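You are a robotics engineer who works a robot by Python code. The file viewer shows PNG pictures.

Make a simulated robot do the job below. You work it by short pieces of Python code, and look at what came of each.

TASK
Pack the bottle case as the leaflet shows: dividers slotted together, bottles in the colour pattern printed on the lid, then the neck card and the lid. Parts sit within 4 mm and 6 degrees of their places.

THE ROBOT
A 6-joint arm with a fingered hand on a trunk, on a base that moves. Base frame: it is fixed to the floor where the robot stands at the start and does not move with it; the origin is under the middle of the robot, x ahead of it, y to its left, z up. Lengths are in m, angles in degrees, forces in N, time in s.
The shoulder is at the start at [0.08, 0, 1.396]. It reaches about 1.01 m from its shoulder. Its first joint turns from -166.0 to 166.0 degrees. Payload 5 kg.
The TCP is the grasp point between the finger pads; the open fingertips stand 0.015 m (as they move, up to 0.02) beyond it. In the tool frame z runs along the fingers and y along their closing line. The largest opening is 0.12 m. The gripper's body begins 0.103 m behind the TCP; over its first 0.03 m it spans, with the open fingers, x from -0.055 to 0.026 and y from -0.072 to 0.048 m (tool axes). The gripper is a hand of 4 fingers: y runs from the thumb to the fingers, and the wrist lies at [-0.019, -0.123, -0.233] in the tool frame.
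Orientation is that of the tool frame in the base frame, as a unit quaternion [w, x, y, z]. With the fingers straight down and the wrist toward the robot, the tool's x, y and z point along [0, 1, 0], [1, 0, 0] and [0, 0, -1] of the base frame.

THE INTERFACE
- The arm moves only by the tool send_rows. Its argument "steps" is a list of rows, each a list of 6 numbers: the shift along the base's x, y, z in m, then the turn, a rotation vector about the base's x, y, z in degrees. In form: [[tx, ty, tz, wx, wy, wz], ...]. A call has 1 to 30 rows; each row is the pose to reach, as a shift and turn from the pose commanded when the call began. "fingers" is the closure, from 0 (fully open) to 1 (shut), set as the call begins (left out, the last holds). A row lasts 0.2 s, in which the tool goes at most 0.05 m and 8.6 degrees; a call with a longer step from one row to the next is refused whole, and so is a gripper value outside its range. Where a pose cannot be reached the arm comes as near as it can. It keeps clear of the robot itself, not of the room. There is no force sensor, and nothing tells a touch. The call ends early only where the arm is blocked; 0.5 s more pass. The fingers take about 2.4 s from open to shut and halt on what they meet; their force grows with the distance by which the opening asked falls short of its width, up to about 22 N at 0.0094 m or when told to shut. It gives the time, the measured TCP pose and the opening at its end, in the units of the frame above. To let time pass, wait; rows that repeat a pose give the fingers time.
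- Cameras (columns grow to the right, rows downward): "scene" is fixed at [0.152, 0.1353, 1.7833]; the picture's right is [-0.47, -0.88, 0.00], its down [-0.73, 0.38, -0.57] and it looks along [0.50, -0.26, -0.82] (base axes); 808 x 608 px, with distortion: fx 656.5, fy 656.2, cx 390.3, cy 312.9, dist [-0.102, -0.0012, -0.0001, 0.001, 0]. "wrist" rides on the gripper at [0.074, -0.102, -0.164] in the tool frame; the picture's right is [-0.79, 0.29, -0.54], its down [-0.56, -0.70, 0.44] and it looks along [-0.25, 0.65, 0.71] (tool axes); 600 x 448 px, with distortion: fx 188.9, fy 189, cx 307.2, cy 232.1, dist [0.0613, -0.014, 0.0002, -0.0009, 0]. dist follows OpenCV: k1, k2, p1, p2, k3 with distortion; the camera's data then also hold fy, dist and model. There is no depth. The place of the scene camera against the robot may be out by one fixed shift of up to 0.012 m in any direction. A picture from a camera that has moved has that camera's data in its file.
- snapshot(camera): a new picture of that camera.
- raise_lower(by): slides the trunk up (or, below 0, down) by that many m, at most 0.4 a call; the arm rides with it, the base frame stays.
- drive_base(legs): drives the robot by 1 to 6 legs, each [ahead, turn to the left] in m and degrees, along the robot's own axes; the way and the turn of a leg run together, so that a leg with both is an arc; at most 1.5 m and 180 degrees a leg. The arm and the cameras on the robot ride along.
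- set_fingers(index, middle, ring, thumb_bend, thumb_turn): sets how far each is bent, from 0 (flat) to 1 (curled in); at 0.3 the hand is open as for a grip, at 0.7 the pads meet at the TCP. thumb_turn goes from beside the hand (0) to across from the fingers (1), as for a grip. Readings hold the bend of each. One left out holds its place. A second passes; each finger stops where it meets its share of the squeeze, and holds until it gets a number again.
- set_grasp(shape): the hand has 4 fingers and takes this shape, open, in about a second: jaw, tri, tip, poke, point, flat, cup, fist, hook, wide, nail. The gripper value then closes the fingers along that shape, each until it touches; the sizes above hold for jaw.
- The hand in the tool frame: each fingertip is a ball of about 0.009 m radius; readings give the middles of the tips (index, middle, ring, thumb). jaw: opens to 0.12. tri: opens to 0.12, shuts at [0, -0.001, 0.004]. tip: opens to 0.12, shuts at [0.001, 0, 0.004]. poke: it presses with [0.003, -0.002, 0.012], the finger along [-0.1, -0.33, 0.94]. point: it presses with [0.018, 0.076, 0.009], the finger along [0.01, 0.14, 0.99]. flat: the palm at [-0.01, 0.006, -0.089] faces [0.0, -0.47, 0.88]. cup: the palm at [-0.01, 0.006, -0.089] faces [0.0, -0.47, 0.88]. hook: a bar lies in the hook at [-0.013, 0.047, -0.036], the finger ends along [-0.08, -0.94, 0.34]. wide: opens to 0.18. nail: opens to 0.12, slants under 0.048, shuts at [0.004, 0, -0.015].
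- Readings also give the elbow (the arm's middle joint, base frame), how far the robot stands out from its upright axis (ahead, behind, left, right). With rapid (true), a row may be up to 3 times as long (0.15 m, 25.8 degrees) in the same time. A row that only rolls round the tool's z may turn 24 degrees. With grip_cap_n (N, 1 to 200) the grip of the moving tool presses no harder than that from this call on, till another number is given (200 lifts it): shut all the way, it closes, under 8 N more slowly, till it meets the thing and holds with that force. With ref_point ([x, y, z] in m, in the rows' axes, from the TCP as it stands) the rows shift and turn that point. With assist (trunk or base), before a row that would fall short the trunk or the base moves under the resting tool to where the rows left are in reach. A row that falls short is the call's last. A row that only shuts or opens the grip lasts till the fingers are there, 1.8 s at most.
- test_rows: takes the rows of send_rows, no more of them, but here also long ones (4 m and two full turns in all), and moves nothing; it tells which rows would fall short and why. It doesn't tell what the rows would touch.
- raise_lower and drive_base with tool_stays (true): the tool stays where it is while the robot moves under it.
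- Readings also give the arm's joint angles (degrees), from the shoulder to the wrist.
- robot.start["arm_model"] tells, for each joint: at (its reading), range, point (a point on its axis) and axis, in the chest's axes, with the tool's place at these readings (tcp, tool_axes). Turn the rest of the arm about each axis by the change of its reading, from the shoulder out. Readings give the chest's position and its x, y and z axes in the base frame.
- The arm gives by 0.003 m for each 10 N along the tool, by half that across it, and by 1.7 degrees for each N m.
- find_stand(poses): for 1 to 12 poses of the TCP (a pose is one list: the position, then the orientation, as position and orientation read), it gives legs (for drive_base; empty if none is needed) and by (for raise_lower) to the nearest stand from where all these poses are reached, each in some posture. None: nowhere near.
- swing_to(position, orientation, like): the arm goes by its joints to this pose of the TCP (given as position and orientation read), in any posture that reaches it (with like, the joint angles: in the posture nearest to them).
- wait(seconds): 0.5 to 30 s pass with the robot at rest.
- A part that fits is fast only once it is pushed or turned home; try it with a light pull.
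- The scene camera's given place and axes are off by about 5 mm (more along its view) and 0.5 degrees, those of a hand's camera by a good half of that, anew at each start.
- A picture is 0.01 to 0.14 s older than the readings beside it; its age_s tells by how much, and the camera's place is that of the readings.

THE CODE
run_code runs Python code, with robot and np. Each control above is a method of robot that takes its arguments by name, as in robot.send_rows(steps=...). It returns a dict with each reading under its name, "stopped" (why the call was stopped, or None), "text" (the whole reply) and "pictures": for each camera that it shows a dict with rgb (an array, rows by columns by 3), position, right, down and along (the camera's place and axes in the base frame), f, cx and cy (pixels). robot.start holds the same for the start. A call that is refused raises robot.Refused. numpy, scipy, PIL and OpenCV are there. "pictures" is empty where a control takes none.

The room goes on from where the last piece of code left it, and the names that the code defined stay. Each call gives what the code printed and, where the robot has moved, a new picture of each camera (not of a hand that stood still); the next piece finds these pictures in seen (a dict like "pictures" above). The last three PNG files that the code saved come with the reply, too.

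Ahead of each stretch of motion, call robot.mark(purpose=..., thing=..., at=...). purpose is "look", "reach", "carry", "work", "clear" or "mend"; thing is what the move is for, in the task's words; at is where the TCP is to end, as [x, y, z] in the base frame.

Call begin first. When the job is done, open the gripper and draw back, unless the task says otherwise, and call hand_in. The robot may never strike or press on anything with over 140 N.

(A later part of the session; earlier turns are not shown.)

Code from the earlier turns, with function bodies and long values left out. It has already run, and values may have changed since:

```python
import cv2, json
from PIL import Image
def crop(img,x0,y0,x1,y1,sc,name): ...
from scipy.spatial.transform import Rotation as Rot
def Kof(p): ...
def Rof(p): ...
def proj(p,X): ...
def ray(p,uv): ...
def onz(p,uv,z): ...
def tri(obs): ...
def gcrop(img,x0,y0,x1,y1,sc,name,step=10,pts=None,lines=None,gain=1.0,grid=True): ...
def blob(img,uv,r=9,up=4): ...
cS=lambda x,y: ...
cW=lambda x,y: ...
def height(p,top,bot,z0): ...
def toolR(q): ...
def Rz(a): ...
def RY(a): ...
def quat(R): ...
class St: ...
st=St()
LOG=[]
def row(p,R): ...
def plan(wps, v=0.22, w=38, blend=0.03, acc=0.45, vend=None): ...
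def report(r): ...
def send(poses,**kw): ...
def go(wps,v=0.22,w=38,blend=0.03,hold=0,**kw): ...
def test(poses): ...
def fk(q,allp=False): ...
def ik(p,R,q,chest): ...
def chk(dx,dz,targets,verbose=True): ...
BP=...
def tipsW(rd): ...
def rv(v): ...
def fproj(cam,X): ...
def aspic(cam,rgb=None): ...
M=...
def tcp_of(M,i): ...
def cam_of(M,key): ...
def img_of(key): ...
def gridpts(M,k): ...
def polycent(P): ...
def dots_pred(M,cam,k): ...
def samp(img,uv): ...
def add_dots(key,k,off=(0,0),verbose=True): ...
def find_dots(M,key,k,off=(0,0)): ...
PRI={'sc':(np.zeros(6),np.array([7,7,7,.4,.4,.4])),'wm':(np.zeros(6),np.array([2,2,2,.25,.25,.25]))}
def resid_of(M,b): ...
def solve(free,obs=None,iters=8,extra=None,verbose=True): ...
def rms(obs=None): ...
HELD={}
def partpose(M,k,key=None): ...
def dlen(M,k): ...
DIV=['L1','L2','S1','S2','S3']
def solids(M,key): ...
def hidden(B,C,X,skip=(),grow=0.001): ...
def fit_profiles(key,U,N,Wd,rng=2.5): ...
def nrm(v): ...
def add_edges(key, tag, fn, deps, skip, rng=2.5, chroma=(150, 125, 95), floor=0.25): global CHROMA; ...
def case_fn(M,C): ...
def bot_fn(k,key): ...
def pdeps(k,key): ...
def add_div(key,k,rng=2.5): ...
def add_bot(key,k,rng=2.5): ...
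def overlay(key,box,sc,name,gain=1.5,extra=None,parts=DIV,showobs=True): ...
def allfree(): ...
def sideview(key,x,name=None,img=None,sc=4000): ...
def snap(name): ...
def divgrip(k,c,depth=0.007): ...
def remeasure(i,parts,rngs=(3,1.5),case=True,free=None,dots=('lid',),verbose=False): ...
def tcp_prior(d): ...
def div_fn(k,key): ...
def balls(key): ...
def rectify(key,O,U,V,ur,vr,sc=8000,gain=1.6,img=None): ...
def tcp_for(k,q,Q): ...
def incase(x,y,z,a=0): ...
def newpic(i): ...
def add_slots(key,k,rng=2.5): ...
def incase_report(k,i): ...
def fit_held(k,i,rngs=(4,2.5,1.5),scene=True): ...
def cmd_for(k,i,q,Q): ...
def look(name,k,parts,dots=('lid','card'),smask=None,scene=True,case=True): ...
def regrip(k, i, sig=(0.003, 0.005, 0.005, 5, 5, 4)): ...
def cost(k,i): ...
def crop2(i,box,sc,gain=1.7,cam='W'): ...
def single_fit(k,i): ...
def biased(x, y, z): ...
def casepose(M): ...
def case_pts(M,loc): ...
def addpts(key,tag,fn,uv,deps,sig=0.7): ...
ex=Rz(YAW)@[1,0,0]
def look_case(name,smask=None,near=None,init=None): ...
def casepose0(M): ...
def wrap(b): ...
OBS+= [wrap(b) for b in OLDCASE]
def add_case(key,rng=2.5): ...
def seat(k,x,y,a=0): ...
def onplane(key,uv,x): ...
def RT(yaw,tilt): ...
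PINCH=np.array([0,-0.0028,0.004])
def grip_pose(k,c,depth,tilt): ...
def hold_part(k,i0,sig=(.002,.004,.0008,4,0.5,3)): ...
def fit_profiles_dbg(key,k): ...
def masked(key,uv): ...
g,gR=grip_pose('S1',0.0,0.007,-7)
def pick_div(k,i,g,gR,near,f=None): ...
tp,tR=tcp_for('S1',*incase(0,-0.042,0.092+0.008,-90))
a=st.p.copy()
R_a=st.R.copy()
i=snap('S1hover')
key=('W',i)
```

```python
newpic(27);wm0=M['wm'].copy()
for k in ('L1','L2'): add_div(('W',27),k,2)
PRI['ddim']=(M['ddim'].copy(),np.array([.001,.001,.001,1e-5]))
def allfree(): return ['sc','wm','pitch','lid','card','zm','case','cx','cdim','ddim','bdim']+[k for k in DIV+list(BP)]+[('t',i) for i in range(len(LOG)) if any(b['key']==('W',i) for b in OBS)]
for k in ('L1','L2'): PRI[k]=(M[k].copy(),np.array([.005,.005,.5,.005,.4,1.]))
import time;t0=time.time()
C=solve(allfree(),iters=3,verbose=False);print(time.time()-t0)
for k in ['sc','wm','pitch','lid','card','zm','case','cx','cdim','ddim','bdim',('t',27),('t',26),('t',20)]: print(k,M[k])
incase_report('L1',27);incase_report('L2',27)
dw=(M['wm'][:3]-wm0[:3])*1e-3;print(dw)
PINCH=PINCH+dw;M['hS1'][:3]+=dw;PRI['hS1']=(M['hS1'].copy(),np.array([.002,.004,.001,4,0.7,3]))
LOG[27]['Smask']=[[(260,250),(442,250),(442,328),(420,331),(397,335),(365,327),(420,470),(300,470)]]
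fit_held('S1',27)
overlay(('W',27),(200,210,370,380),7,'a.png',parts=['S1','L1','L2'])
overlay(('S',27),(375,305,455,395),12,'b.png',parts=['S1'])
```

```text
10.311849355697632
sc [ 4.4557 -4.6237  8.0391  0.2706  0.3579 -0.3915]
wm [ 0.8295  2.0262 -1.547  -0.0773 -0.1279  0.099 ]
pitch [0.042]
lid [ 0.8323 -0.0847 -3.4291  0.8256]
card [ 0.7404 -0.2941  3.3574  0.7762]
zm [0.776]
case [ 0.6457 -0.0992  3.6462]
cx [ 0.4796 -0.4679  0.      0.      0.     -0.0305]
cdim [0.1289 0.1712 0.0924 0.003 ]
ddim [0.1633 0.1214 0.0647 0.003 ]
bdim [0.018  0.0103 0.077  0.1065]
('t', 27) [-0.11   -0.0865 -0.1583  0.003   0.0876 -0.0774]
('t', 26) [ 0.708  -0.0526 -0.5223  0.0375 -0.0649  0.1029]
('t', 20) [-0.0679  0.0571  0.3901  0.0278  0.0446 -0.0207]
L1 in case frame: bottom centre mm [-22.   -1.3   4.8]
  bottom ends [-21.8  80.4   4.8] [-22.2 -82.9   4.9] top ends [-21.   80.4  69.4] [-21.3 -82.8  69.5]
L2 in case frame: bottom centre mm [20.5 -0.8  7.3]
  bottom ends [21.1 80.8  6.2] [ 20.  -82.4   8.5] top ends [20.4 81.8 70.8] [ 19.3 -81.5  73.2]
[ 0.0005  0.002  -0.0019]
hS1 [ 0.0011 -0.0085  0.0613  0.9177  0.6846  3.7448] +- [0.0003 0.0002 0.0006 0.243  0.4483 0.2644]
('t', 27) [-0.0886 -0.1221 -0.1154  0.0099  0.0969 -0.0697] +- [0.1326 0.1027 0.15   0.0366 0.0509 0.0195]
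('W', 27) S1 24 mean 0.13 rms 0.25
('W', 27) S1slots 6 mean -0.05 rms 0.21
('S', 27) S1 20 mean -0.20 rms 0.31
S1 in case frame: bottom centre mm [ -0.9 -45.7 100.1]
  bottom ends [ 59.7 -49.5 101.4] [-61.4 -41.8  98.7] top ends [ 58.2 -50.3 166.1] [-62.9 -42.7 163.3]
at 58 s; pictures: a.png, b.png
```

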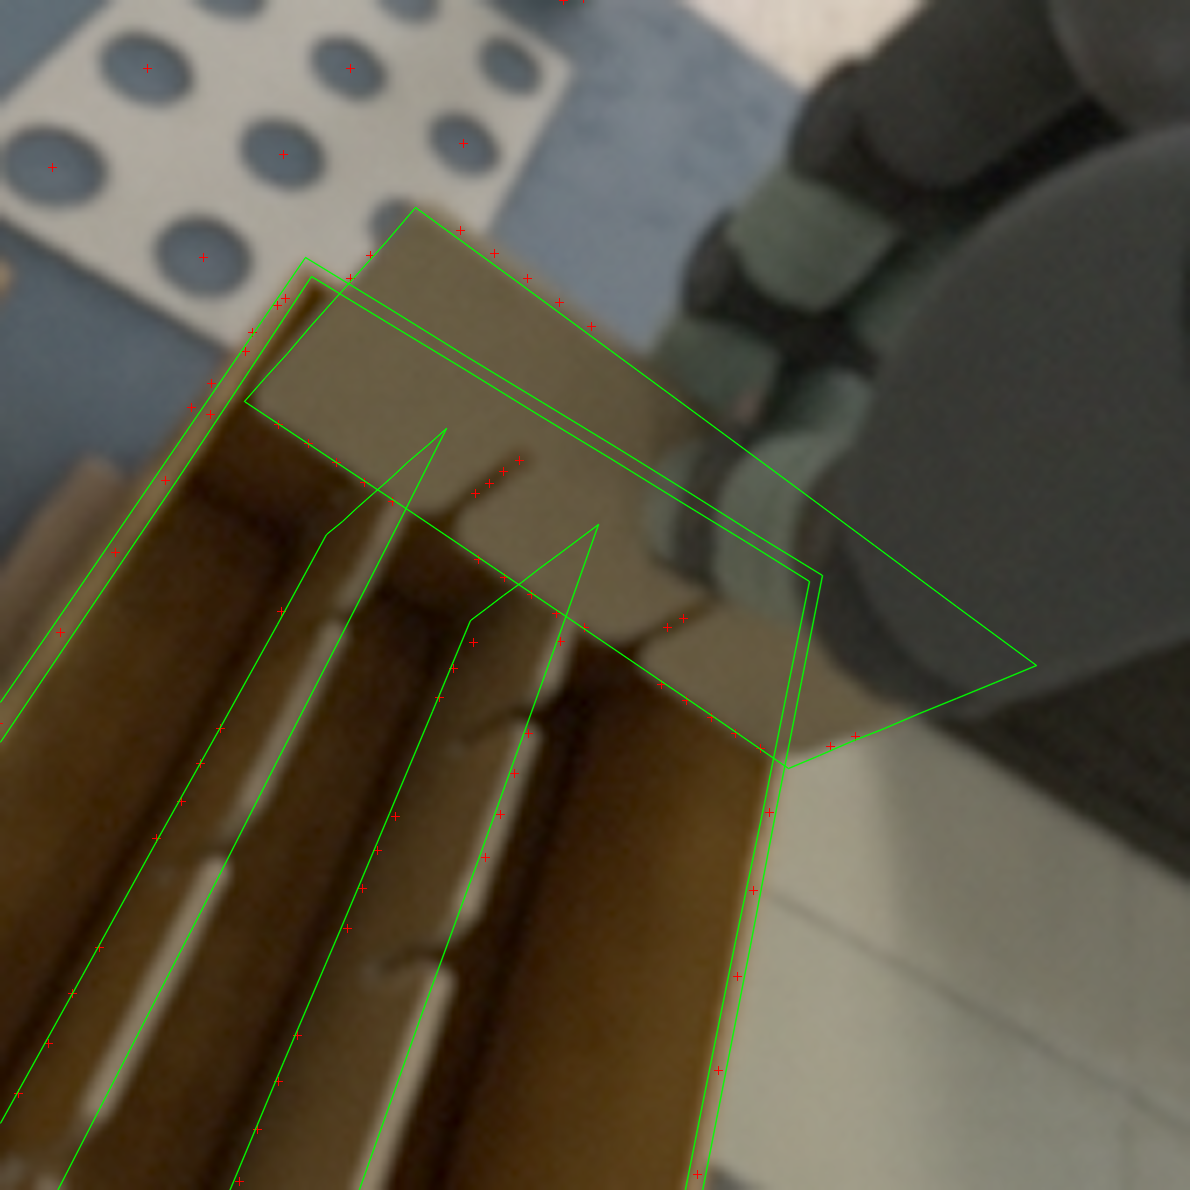

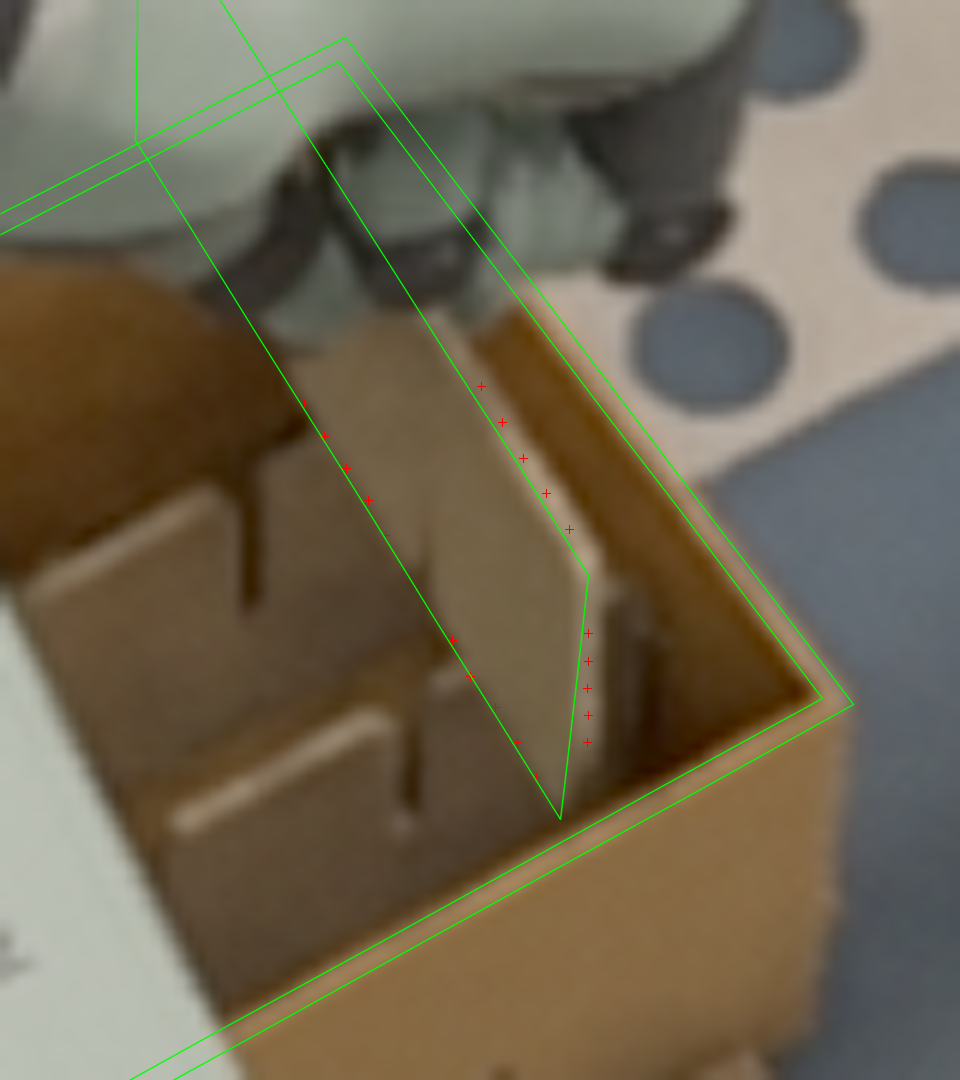

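```python
for k,x in (('L1',-0.021),('L2',0.021)):
    OBS[:]=[b for b in OBS if not (b['tag']==k and b['key']==('W',27))]
    q,Q=incase(x,-0.0005,0.004);M[k]=np.array([q[0],q[1],M['case'][2]+M['cx'][5],0.004,0,0]);PRI[k]=(M[k].copy(),np.array([.0003,.001,.1,.003,.2,.3]))
solve(['L1','L2'],verbose=False);incase_report('L1',27);incase_report('L2',27)
cp,cR=cmd_for('S1',27,*incase(0,-0.0427,0.0945,-90))
print(cp-st.p,np.degrees(Rot.from_matrix(cR@st.R.T).as_rotvec()))
go([(cp,cR)],v=0.04,w=8)
NEAR2=['G4','Y4','G3']
def smask_turn(dy=0,dx=0): return [[(260,250),(442+dx,250),(442+dx,328+dy),(420+dx,331+dy),(397+dx,335+dy),(365+dx,327+dy),(420+dx,470),(300,470)]]
regrip('S1',28,sig=(.001,.003,.0008,2,0.7,3))
i=look('S1rim','S1',NEAR2,smask=smask_turn(2))
overlay(('W',i),(200,210,370,380),7,'a.png',parts=['S1'])
overlay(('S',i),(375,305,455,395),12,'b.png',parts=['S1'])
```

```text
L1 in case frame: bottom centre mm [-21.1  -1.3   4.8]
  bottom ends [-21.1  80.3   4.9] [-21.1 -82.9   4.7] top ends [-21.1  80.3  69.5] [-21.1 -83.   69.3]
L2 in case frame: bottom centre mm [21.  -0.6  5.5]
  bottom ends [21.  81.   5.4] [ 21.  -82.2   5.6] top ends [20.9 81.1 70. ] [ 20.8 -82.1  70.3]
[ 0.002   0.0039 -0.0055] [-0.8545  1.2633  3.6051]
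t 59.2 stop None pos [ 0.6479 -0.1419  0.9302] err mm [-1.4 -1.  -1.5] rot err [ 0.28 -0.24 -0.13] open 0.0003 chest [0.0842, -0.0001, 1.4464]
snap 28 S1rim open 0.0003 tips [[0.0102, 0.0079, 0.0037], [-0.0099, 0.0064, 0.004], [-0.0329, -0.0049, -0.0764], [0.0005, -0.0089, 0.0035]] old
actual-cmd mm [-0.9 -0.4 -0.6] [ 0.14 -0.17 -0.13]
hS1 [ 0.0013 -0.0086  0.0613  0.859   1.2073  3.5687] +- [0.0003 0.0002 0.0005 0.2481 0.4634 0.25  ]
('t', 28) [ 0.3275  0.0811  0.6015 -0.0947  0.0562 -0.0424] +- [0.1243 0.0855 0.1633 0.0353 0.0497 0.0207]
('W', 28) S1 20 mean 0.06 rms 0.19
('W', 28) S1slots 6 mean -0.04 rms 0.17
('S', 28) S1 20 mean -0.16 rms 0.34
('S', 28) S1slots 2 mean 0.62 rms 0.63
S1 in case frame: bottom centre mm [ -0.2 -41.6  93.2]
  bottom ends [ 60.5 -41.5  93.7] [-60.9 -41.6  92.7] top ends [ 59.9 -41.8 158.4] [-61.5 -41.9 157.3]
at 59 s; pictures: scene, wrist, a.png, b.png
```

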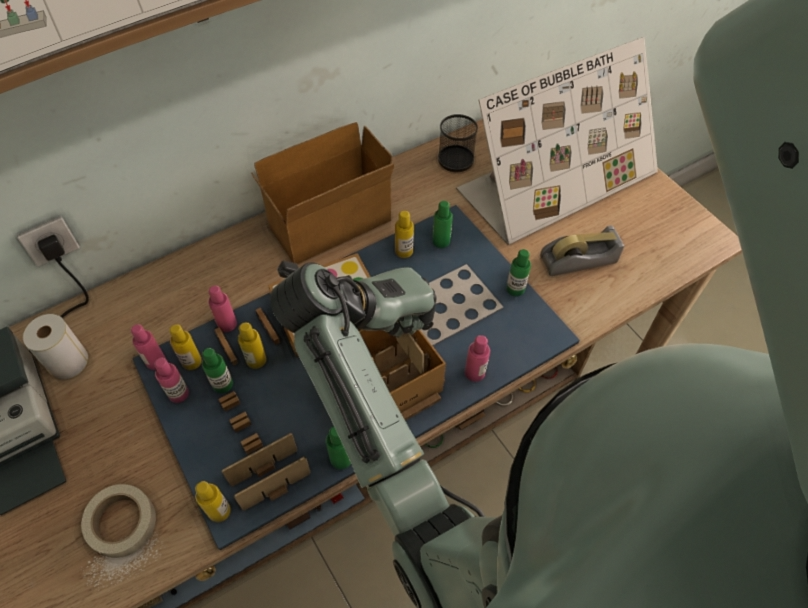

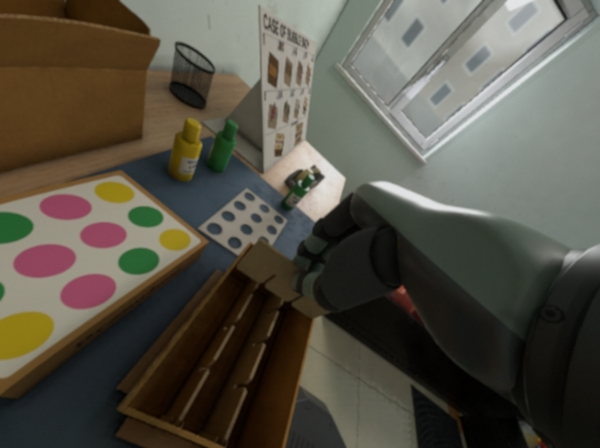

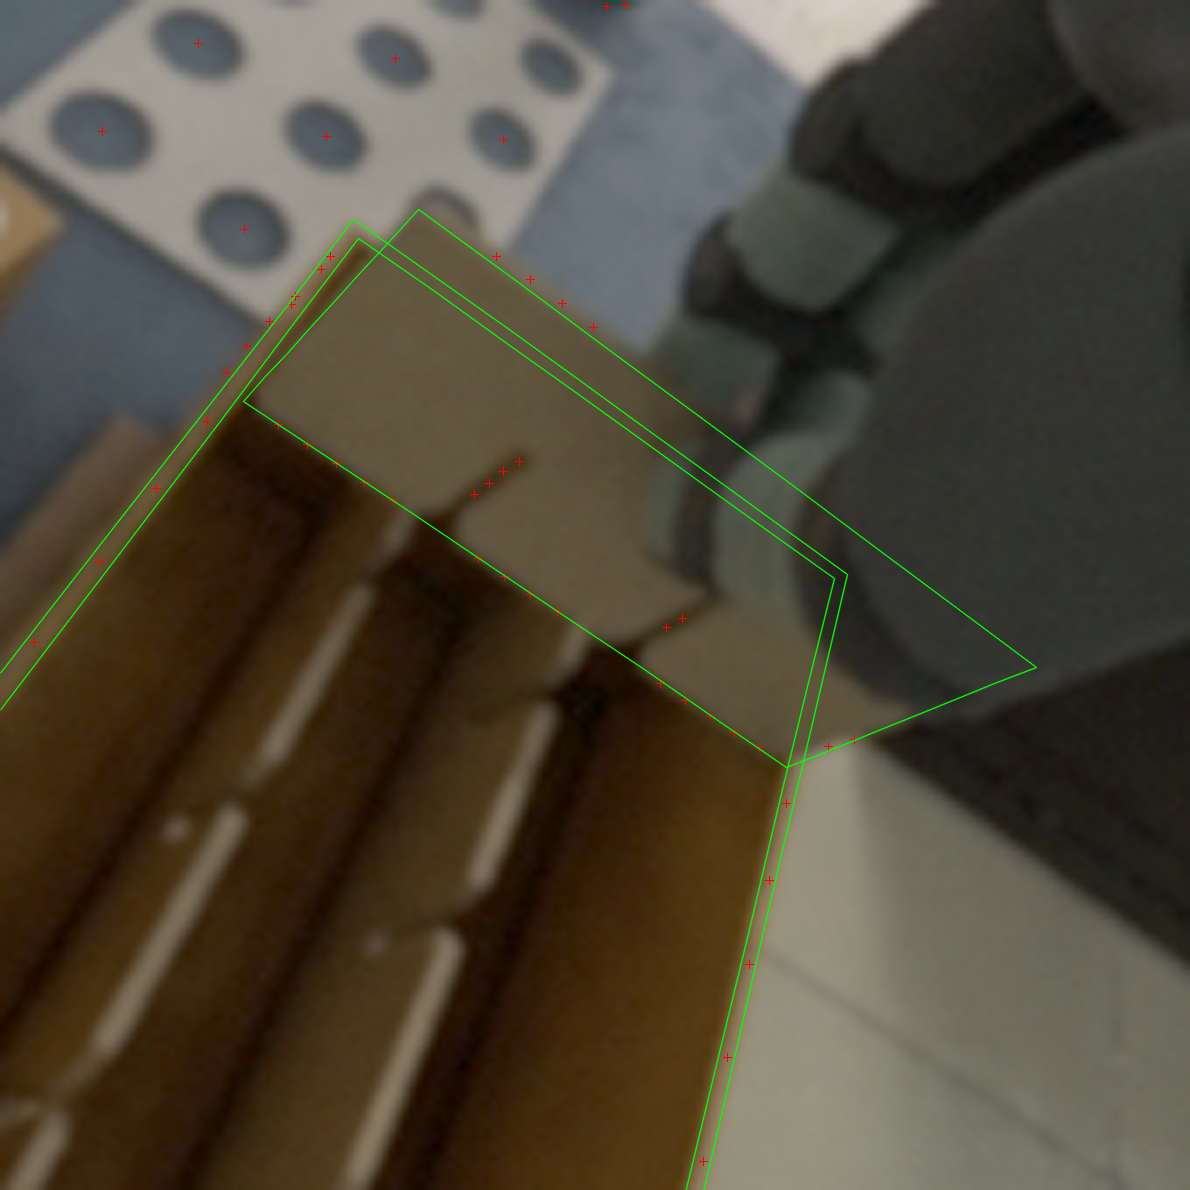

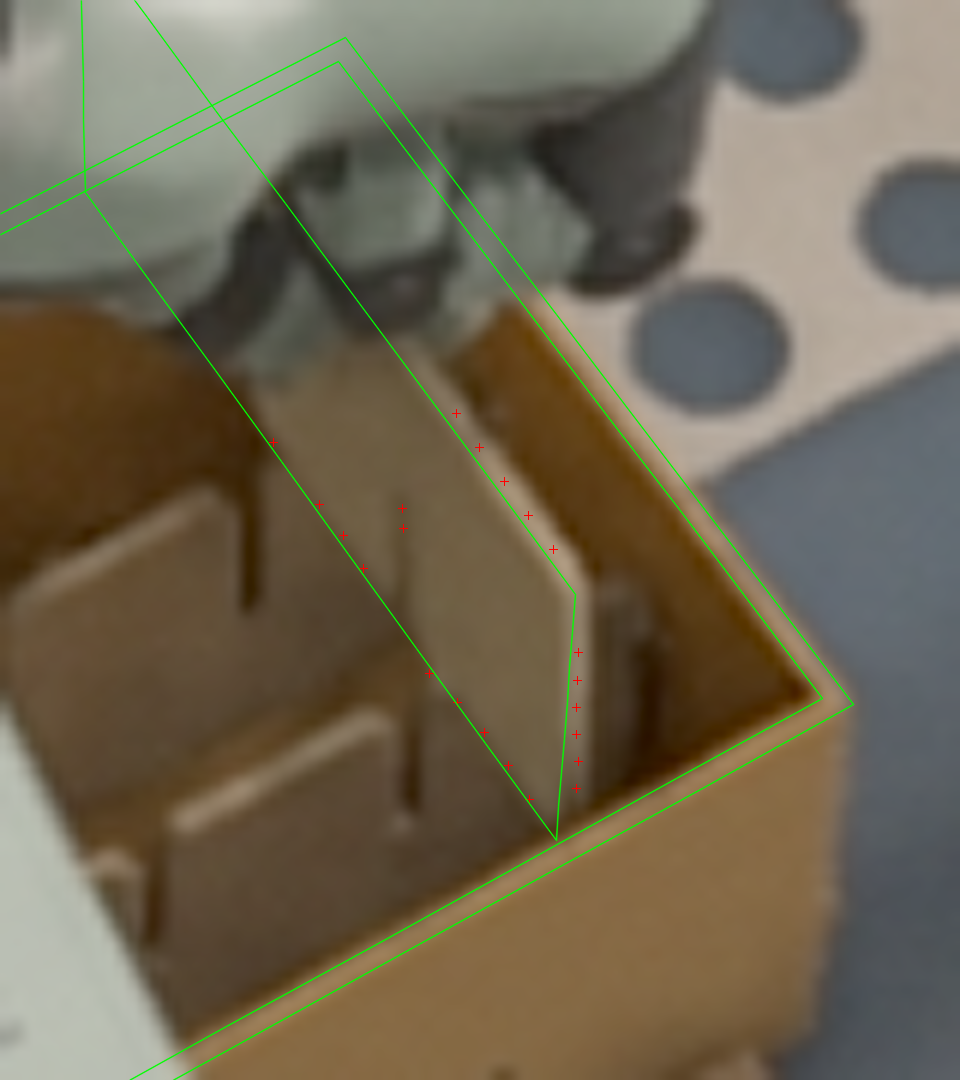

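```python
regrip('S1',28,sig=(.003,.003,.002,3,4,3))
fit_held('S1',28,rngs=(2,1.5,1.5))
def face(k,key,sc=7000):
    p,R=partpose(M,k,key);sx=np.sign(((cam_of(M,key)[0]-p)@R)[0]);L=dlen(M,k);H=M['ddim'][2]
    im=rectify(key,p+R[:,0]*sx*0.0015,-R[:,1],R[:,2],(-L/2-0.01,L/2+0.01),(-0.01,0.075),sc,gain=1.9)
    T=lambda u,v:(int(round((u+L/2+0.01)*sc)),int(round((0.075-v)*sc)))
    cv2.rectangle(im,T(-L/2,H),T(L/2,0),(0,255,0),1)
    for y in ((-.021,.021) if k[0]=='S' else (-.042,0,.042)): cv2.line(im,T(y,0 if k[0]=='S' else H),T(y,H/2),(0,255,0),1)
    return im
Image.fromarray(np.vstack([face('S1',('W',28)),face('S1',('S',28))])).save('a.png')
overlay(('S',28),(375,305,455,395),12,'b.png',parts=['S1'])
```

```text
hS1 [ 0.0017 -0.0088  0.0609  0.7085  1.9845  3.2517] +- [0.0004 0.0003 0.0007 0.2657 0.6545 0.3217]
('t', 28) [ 0.3416  0.0682  0.6256 -0.0906  0.0632 -0.0404] +- [0.1246 0.086  0.1647 0.0355 0.0499 0.0208]
hS1 [ 0.0017 -0.0088  0.0609  0.7026  2.0093  3.2394] +- [0.0004 0.0003 0.0007 0.2655 0.6528 0.3207]
('t', 28) [ 0.3424  0.0683  0.6265 -0.0906  0.0635 -0.0405] +- [0.1246 0.086  0.1647 0.0355 0.0499 0.0208]
('W', 28) S1 20 mean 0.03 rms 0.14
('W', 28) S1slots 6 mean 0.01 rms 0.24
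('S', 28) S1 20 mean -0.17 rms 0.36
('S', 28) S1slots 2 mean 0.50 rms 0.51
S1 in case frame: bottom centre mm [  0.2 -41.3  93.7]
  bottom ends [ 60.9 -40.8  95. ] [-60.4 -41.8  92.3] top ends [ 59.5 -40.9 159.6] [-61.8 -41.9 157. ]
at 59 s; pictures: a.png, b.png
```

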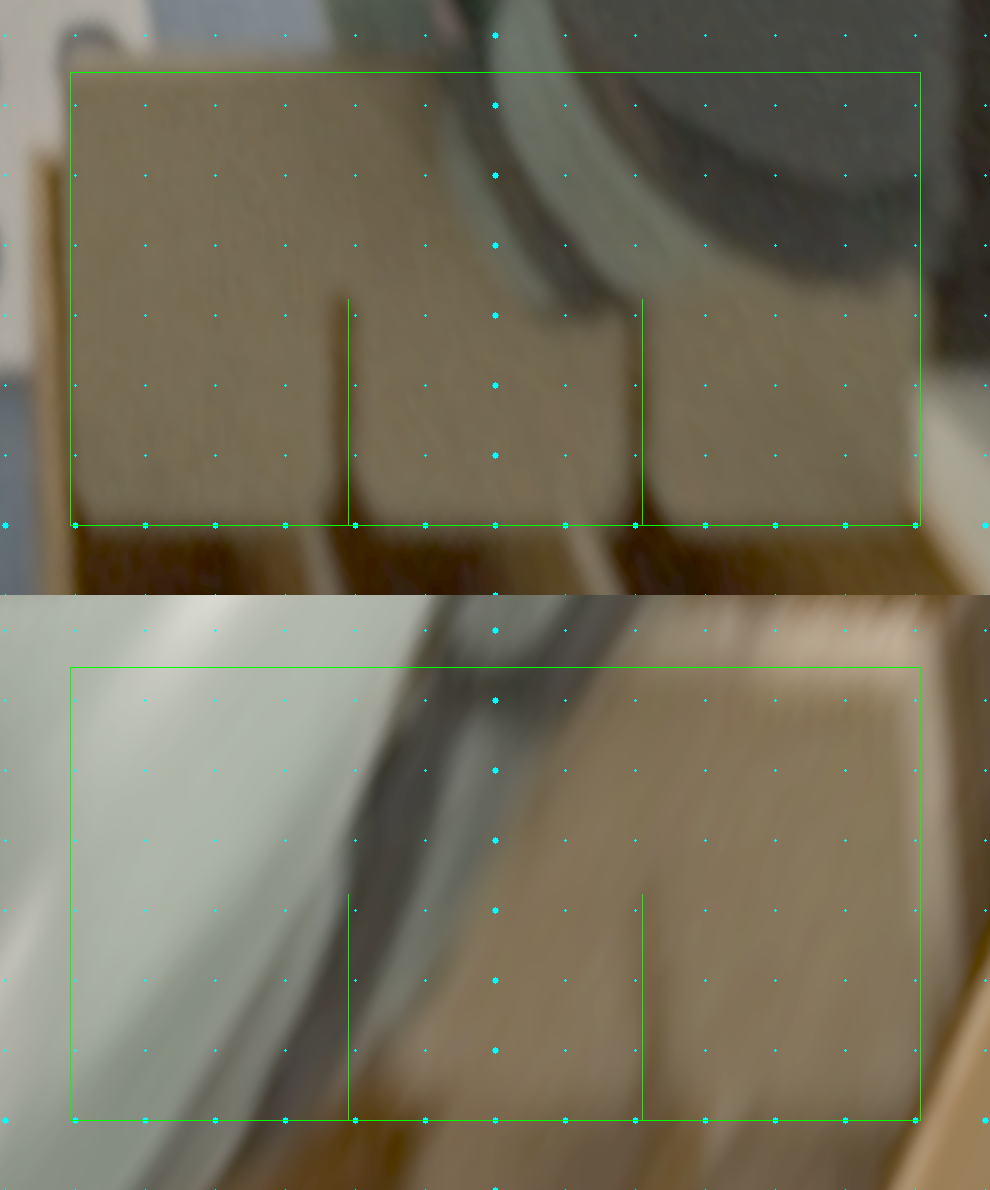

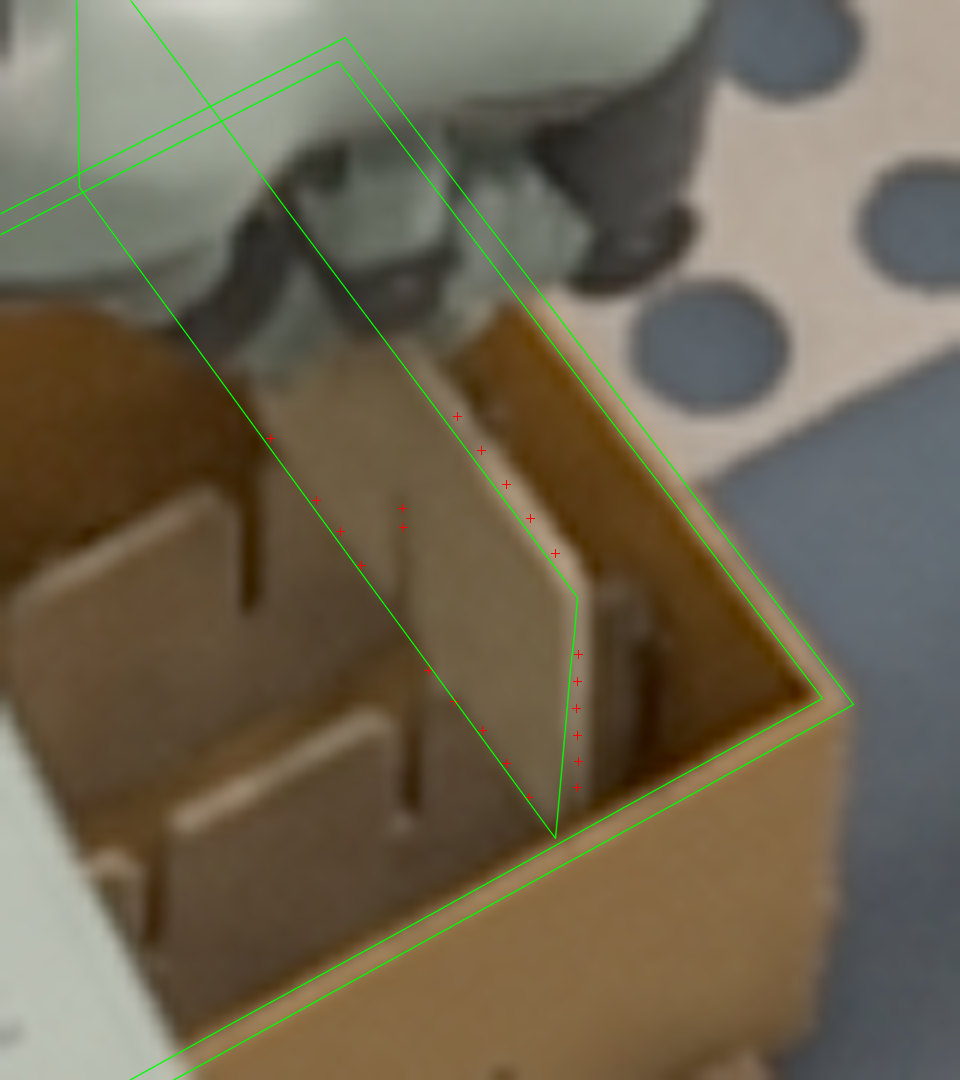

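```python
regrip('S1',28,sig=(.001,.003,.0008,2,0.5,3));M['hS1'][4]=1.3;PRI['hS1'][0][4]=1.3
fit_held('S1',28,rngs=(1.5,))
cp,cR=cmd_for('S1',28,*incase(0,-0.0428,0.073,-90))
go([(cp,cR)],v=0.035,w=8)
regrip('S1',29,sig=(.001,.003,.0008,2,0.5,3))
i=look('S1slots','S1',NEAR2,smask=smask_turn(8,-2))
overlay(('W',i),(200,210,370,380),7,'a.png',parts=['S1'],showobs=False)
overlay(('S',i),(375,305,455,395),12,'b.png',parts=['S1'],showobs=False)
```

```text
hS1 [ 0.0015 -0.0087  0.061   0.7867  1.5296  3.4001] +- [0.0003 0.0002 0.0005 0.2394 0.3873 0.23  ]
('t', 28) [ 0.3332  0.0689  0.6157 -0.0912  0.0596 -0.0403] +- [0.124  0.0852 0.1635 0.0353 0.0496 0.0207]
('W', 28) S1 20 mean 0.05 rms 0.17
('W', 28) S1slots 6 mean -0.03 rms 0.19
('S', 28) S1 20 mean -0.19 rms 0.36
('S', 28) S1slots 2 mean 0.56 rms 0.57
S1 in case frame: bottom centre mm [ -0.  -41.4  93.5]
  bottom ends [ 60.7 -41.1  94.4] [-60.7 -41.6  92.7] top ends [ 59.8 -41.3 159.1] [-61.6 -41.8 157.4]
t 60.5 stop None pos [ 0.6503 -0.1419  0.9109] err mm [ 0.   0.2 -0.3] rot err [ 0.1  -0.25  0.07] open 0.0003 chest [0.0841, -0.0001, 1.4465]
snap 29 S1slots open 0.0003 tips [[0.0111, 0.0082, 0.004], [-0.0112, 0.0062, 0.0047], [-0.0329, -0.0049, -0.0764], [0.0005, -0.0089, 0.0035]] old
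actual-cmd mm [-0.1 -0.2 -0.3] [ 0.12 -0.29  0.05]
hS1 [ 0.0011 -0.0091  0.0607  1.4271  1.3513  3.1264] +- [0.0003 0.0002 0.0005 0.249  0.4121 0.264 ]
('t', 29) [ 0.3298  0.1476  0.2086 -0.0617  0.0571 -0.0331] +- [0.0999 0.0748 0.1472 0.033  0.0463 0.0196]
('W', 29) S1 20 mean 0.06 rms 0.25
('W', 29) S1slots 6 mean -0.05 rms 0.25
('S', 29) S1 17 mean -0.08 rms 0.35
S1 in case frame: bottom centre mm [  0.5 -42.3  73.5]
  bottom ends [ 61.2 -41.9  73.4] [-60.2 -42.8  73.6] top ends [ 61.3 -42.6 138.1] [-60.  -43.4 138.3]
at 60 s; pictures: scene, wrist, a.png, b.png
```

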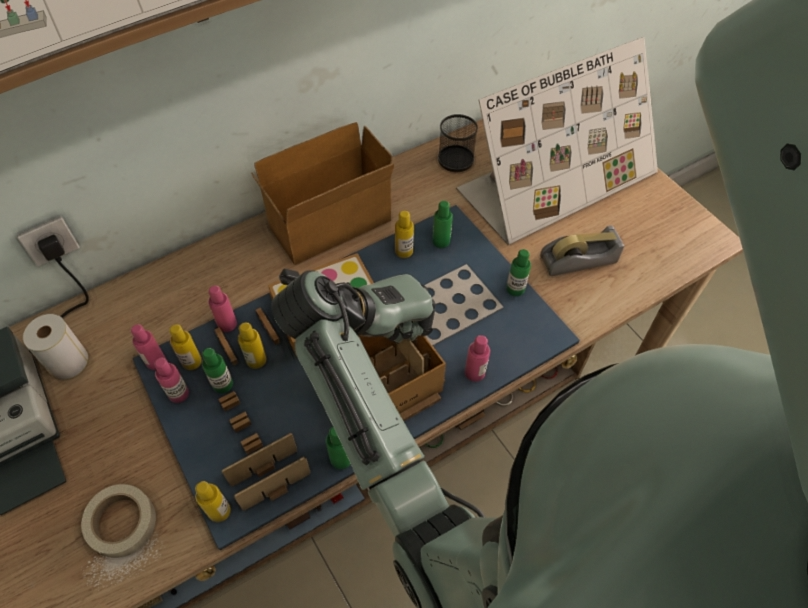

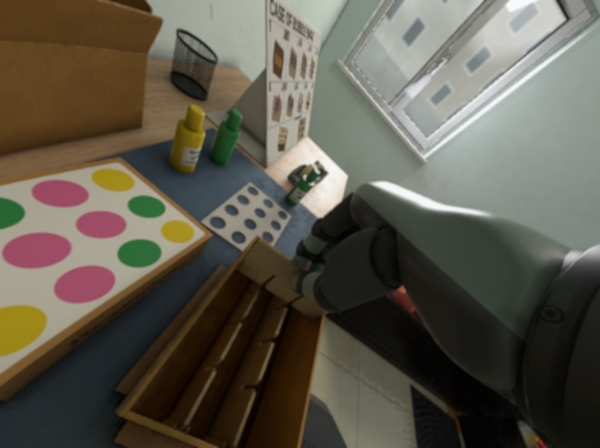

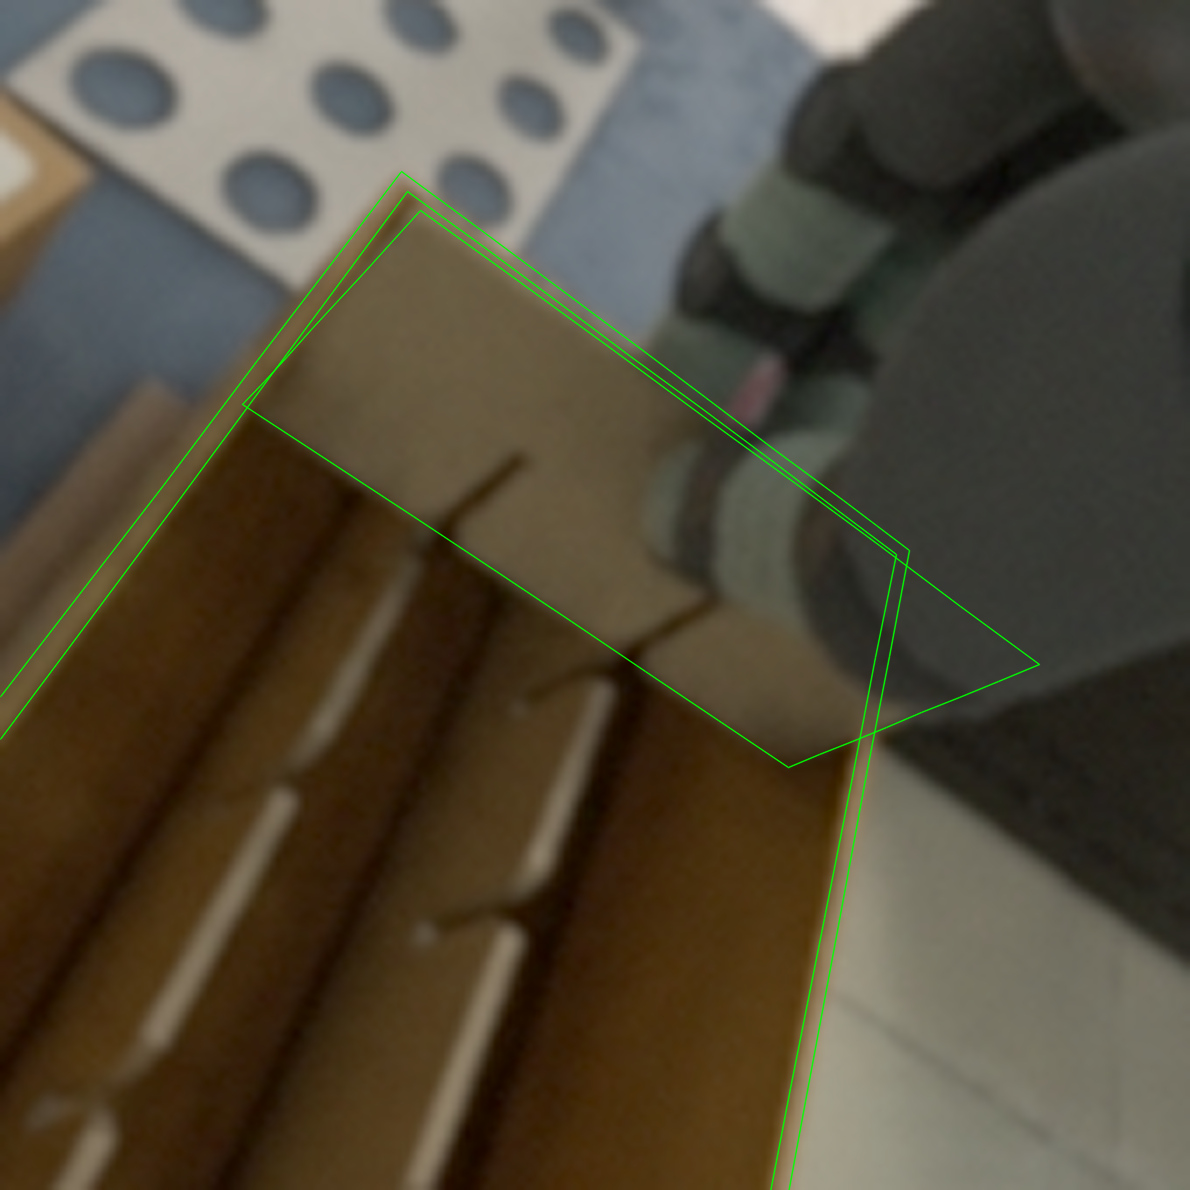

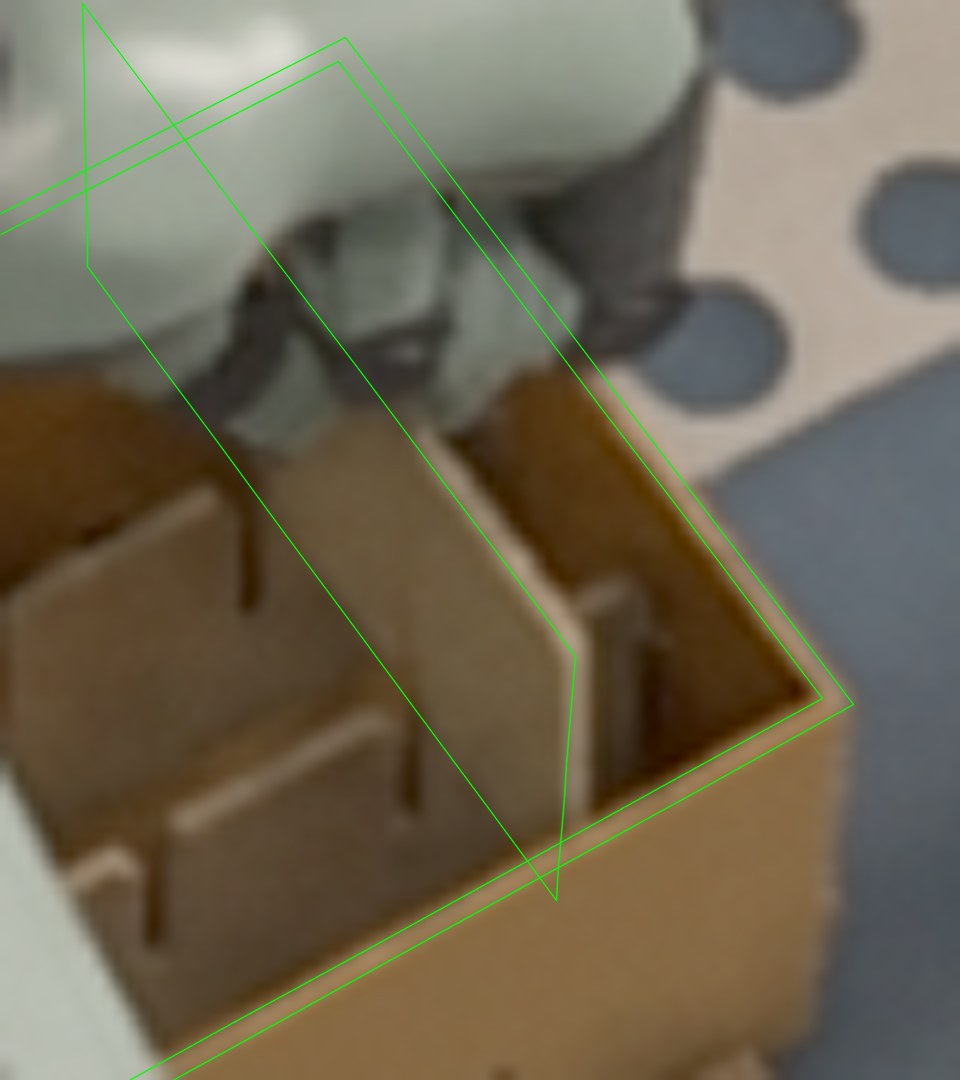

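```python
r=go([(st.p-ex*0.0003-[0,0,0.014],st.R)],v=0.018)
ok=r['position'][2]-st.p[2]<0.0018
if ok:
    r=go([(st.p-[0,0,0.037],st.R)],v=0.03);ok=r['position'][2]-st.p[2]<0.002
regrip('S1',30,sig=(.001,.003,.0008,2,0.5,3))
i=look('S1low','S1',NEAR2,scene=False)
overlay(('W',i),(180,180,400,400),6,'a.png',parts=['S1'],showobs=False)
overlay(('S',i),(375,305,455,395),12,'b.png',parts=['S1'],showobs=False)
```

```text
t 61.6 stop None pos [ 0.6484 -0.1424  0.8971] err mm [-1.6 -0.3 -0.1] rot err [ 0.1  -0.25  0.07] open 0.0003 chest [0.0842, -0.0001, 1.4464]
t 63.3 stop None pos [ 0.6495 -0.1425  0.8605] err mm [-0.5 -0.4  0.3] rot err [ 0.22 -0.24  0.07] open 0.0003 chest [0.0841, -0.0001, 1.4464]
snap 30 S1low open 0.0003 tips [[0.0111, 0.0082, 0.004], [-0.0112, 0.0062, 0.0047], [-0.0329, -0.0049, -0.0764], [0.0005, -0.0089, 0.0035]] old
actual-cmd mm [-0.3 -0.2  0. ] [ 0.11 -0.43  0.02]
hS1 [ 0.0011 -0.0094  0.0607  1.4282  1.3467  3.4981] +- [0.001  0.0005 0.0008 0.4384 0.4965 0.6625]
('t', 30) [ 0.3129  0.7345  0.1147 -0.1488 -0.0792 -0.0428] +- [0.0583 0.062  0.1303 0.0306 0.042  0.0194]
('W', 30) S1 11 mean 0.01 rms 0.10
S1 in case frame: bottom centre mm [  0.2 -42.   22.8]
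  bottom ends [ 60.8 -42.   22.9] [-60.5 -42.   22.7] top ends [ 60.7 -42.6  87.5] [-60.6 -42.7  87.3]
at 63 s; pictures: scene, wrist, a.png, b.png
```

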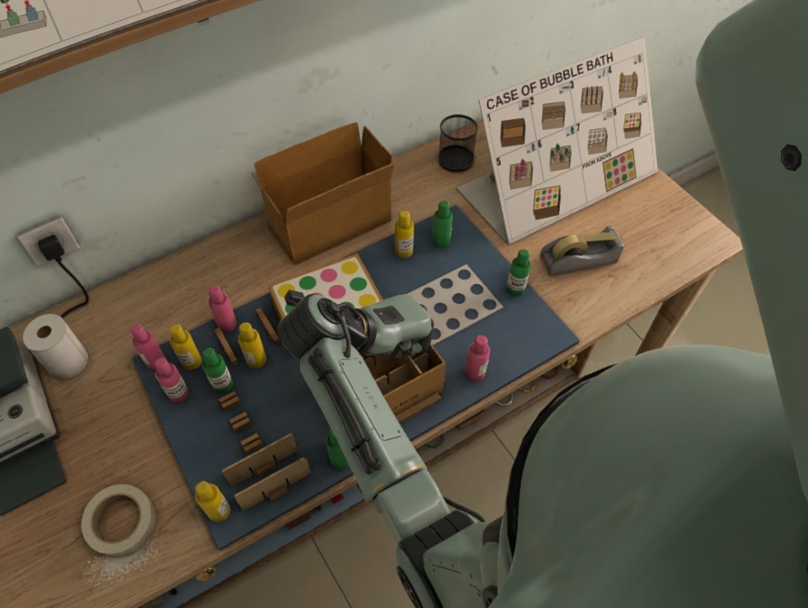

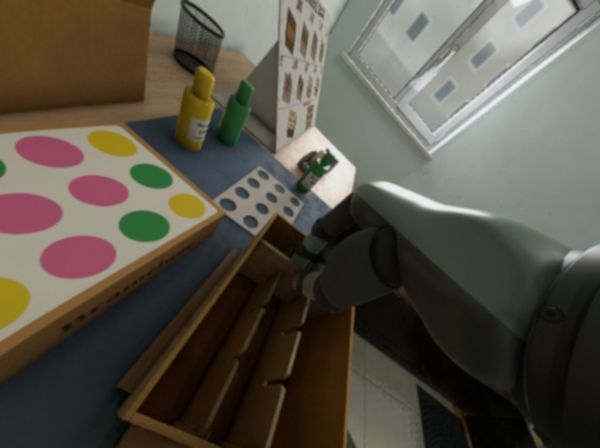

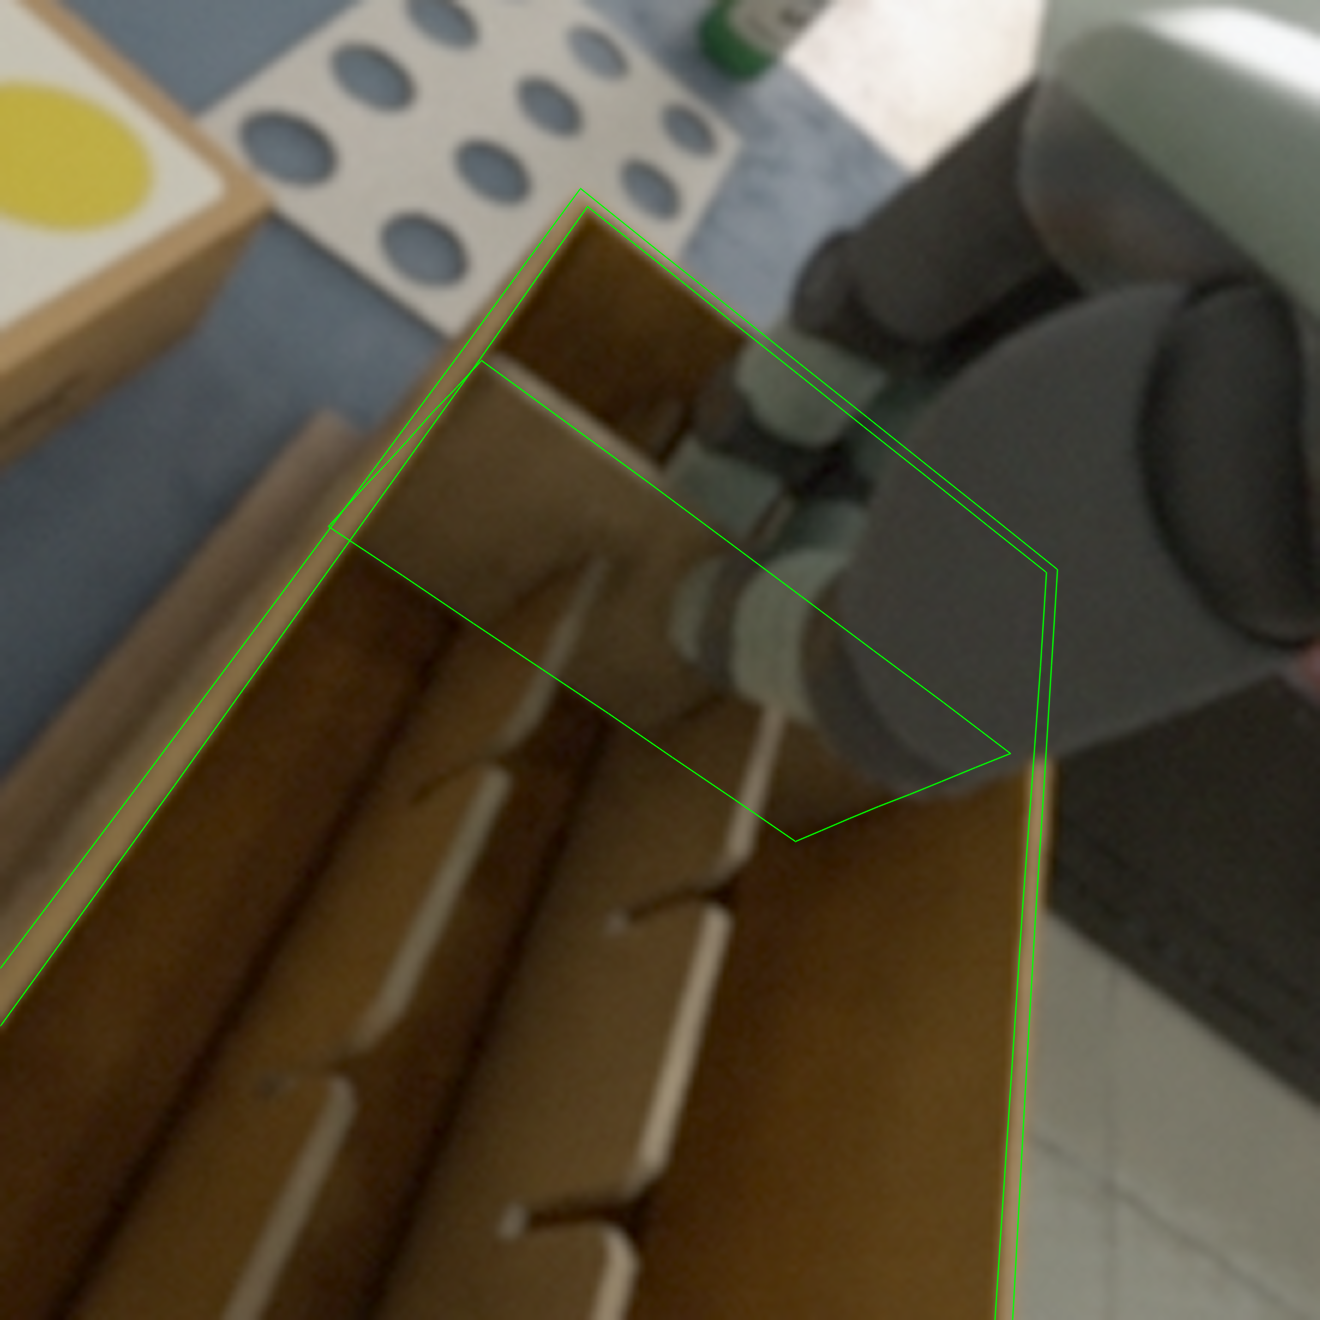

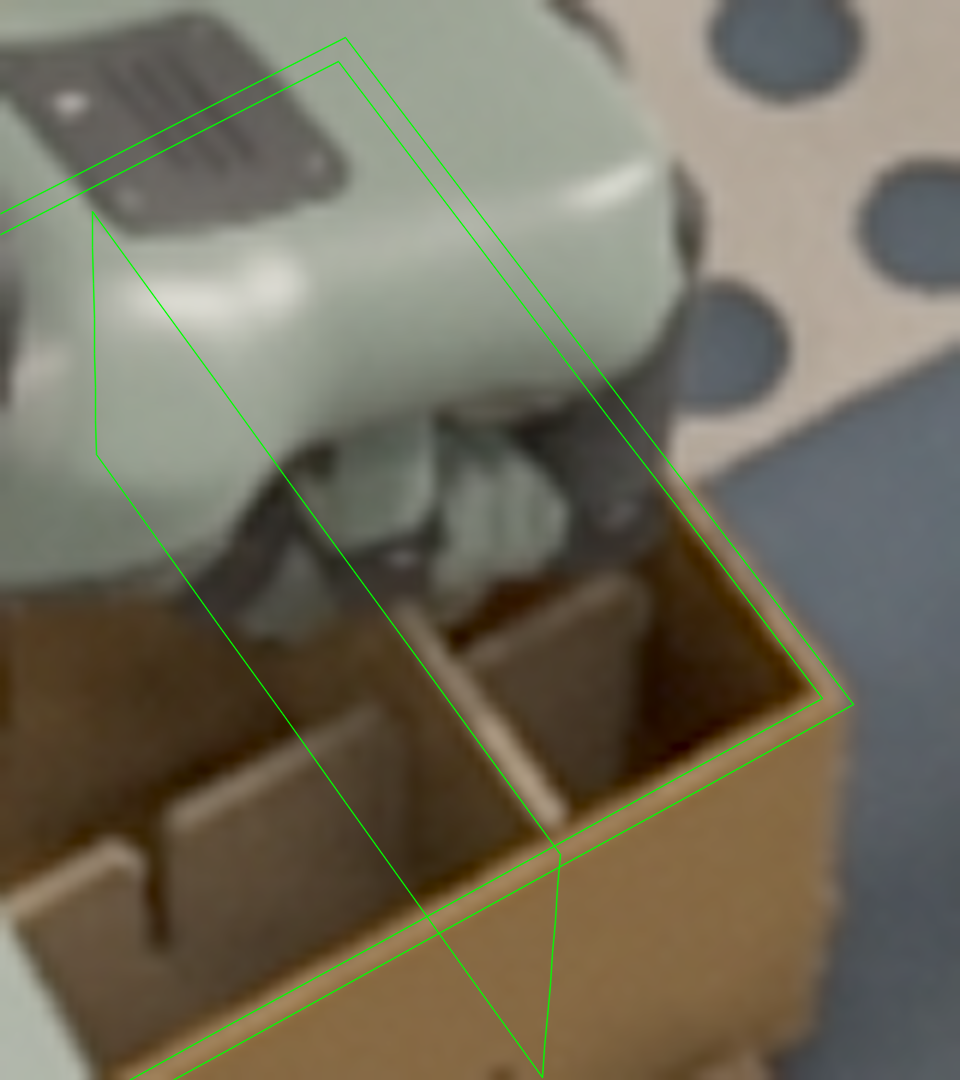

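```python
robot.mark(purpose="clear",thing="short divider",at=list(st.p+[0,0,0.06]))
send([(st.p,st.R)],fingers=0.925)
HELD['S1'][1]=30
OBS[:]=[b for b in OBS if not b['tag'].startswith('S1')]
def seat(k,x,y,a=0):
    q,Q=incase(x,y,0.004,a);M[k]=np.array([q[0],q[1],M['case'][2]+M['cx'][5]+a,0.004,0,0]);PRI[k]=(M[k].copy(),np.array([.0005,.0005,.2,.008,.3,.5]))
seat('S1',0,-0.0428,-90)
g,gR=grip_pose('S2',0.0,0.007,-7);print(g)
robot.mark(purpose="reach",thing="short divider",at=list(g))
a=st.p.copy();R_a=st.R.copy()
go([(a+[0,0,0.03],R_a,0.08),(a+[0,0.015,0.06],R_a),((g[0]+0.012,g[1]-0.04,0.915),Rz(-8)@gR),(g+[0,0,0.028],gR,0.1)],blend=0.025)
i=look('overS2',None,['S2','S3','P2','Y1','P1','Y3','G1'],dots=())
for rng in (2,1.5):
    add_case(('S',i),rng)
    for k in ('S1',): add_div(('S',i),k,rng)
OBS[:]=[b for b in OBS if not (b['tag']=='case' and b['key'][1]<i)]+[]
solve(['cx','S1']);incase_report('S1',i)
overlay(('S',i),(305,295,455,445),7,'b.png',parts=['S1'],showobs=False)
```

```text
t 64.8 stop None pos [ 0.6497 -0.1426  0.8605] err mm [-0.3 -0.5  0.3] rot err [ 0.21 -0.13  0.06] open 0.0078 chest [0.0842, -0.0001, 1.4464]
[0.602  0.1383 0.8359]
t 68.9 stop None pos [0.6    0.1377 0.8641] err mm [-2.  -0.6  0.2] rot err [-0.12 -0.22 -0.24] open 0.0082 chest [0.0842, 0.0001, 1.4465]
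snap 31 overS2 open 0.0082 tips [[0.012, 0.0139, 0.0042], [-0.0107, 0.0134, 0.0045], [-0.0332, -0.0084, -0.0652], [-0.0005, -0.014, 0.0037]] old
actual-cmd mm [-1.1 -0.9 -0.1] [-0.1  -0.17 -0.18]
cx [ 0.5904 -0.495  -0.     -0.      0.     -0.0649] +- [0.0988 0.1341 0.0001 0.0001 0.0001 0.0973]
S1 [  0.6489  -0.1424 -86.4322   0.0041   0.0006   0.0958] +- [0.0005 0.0005 0.1784 0.0019 0.2975 0.466 ]
S1 in case frame: bottom centre mm [ -0.1 -42.8   4.1]
  bottom ends [ 60.6 -42.8   4.2] [-60.8 -42.8   4. ] top ends [ 60.5 -42.8  68.9] [-60.9 -42.8  68.7]
at 69 s; pictures: scene, wrist, b.png
```

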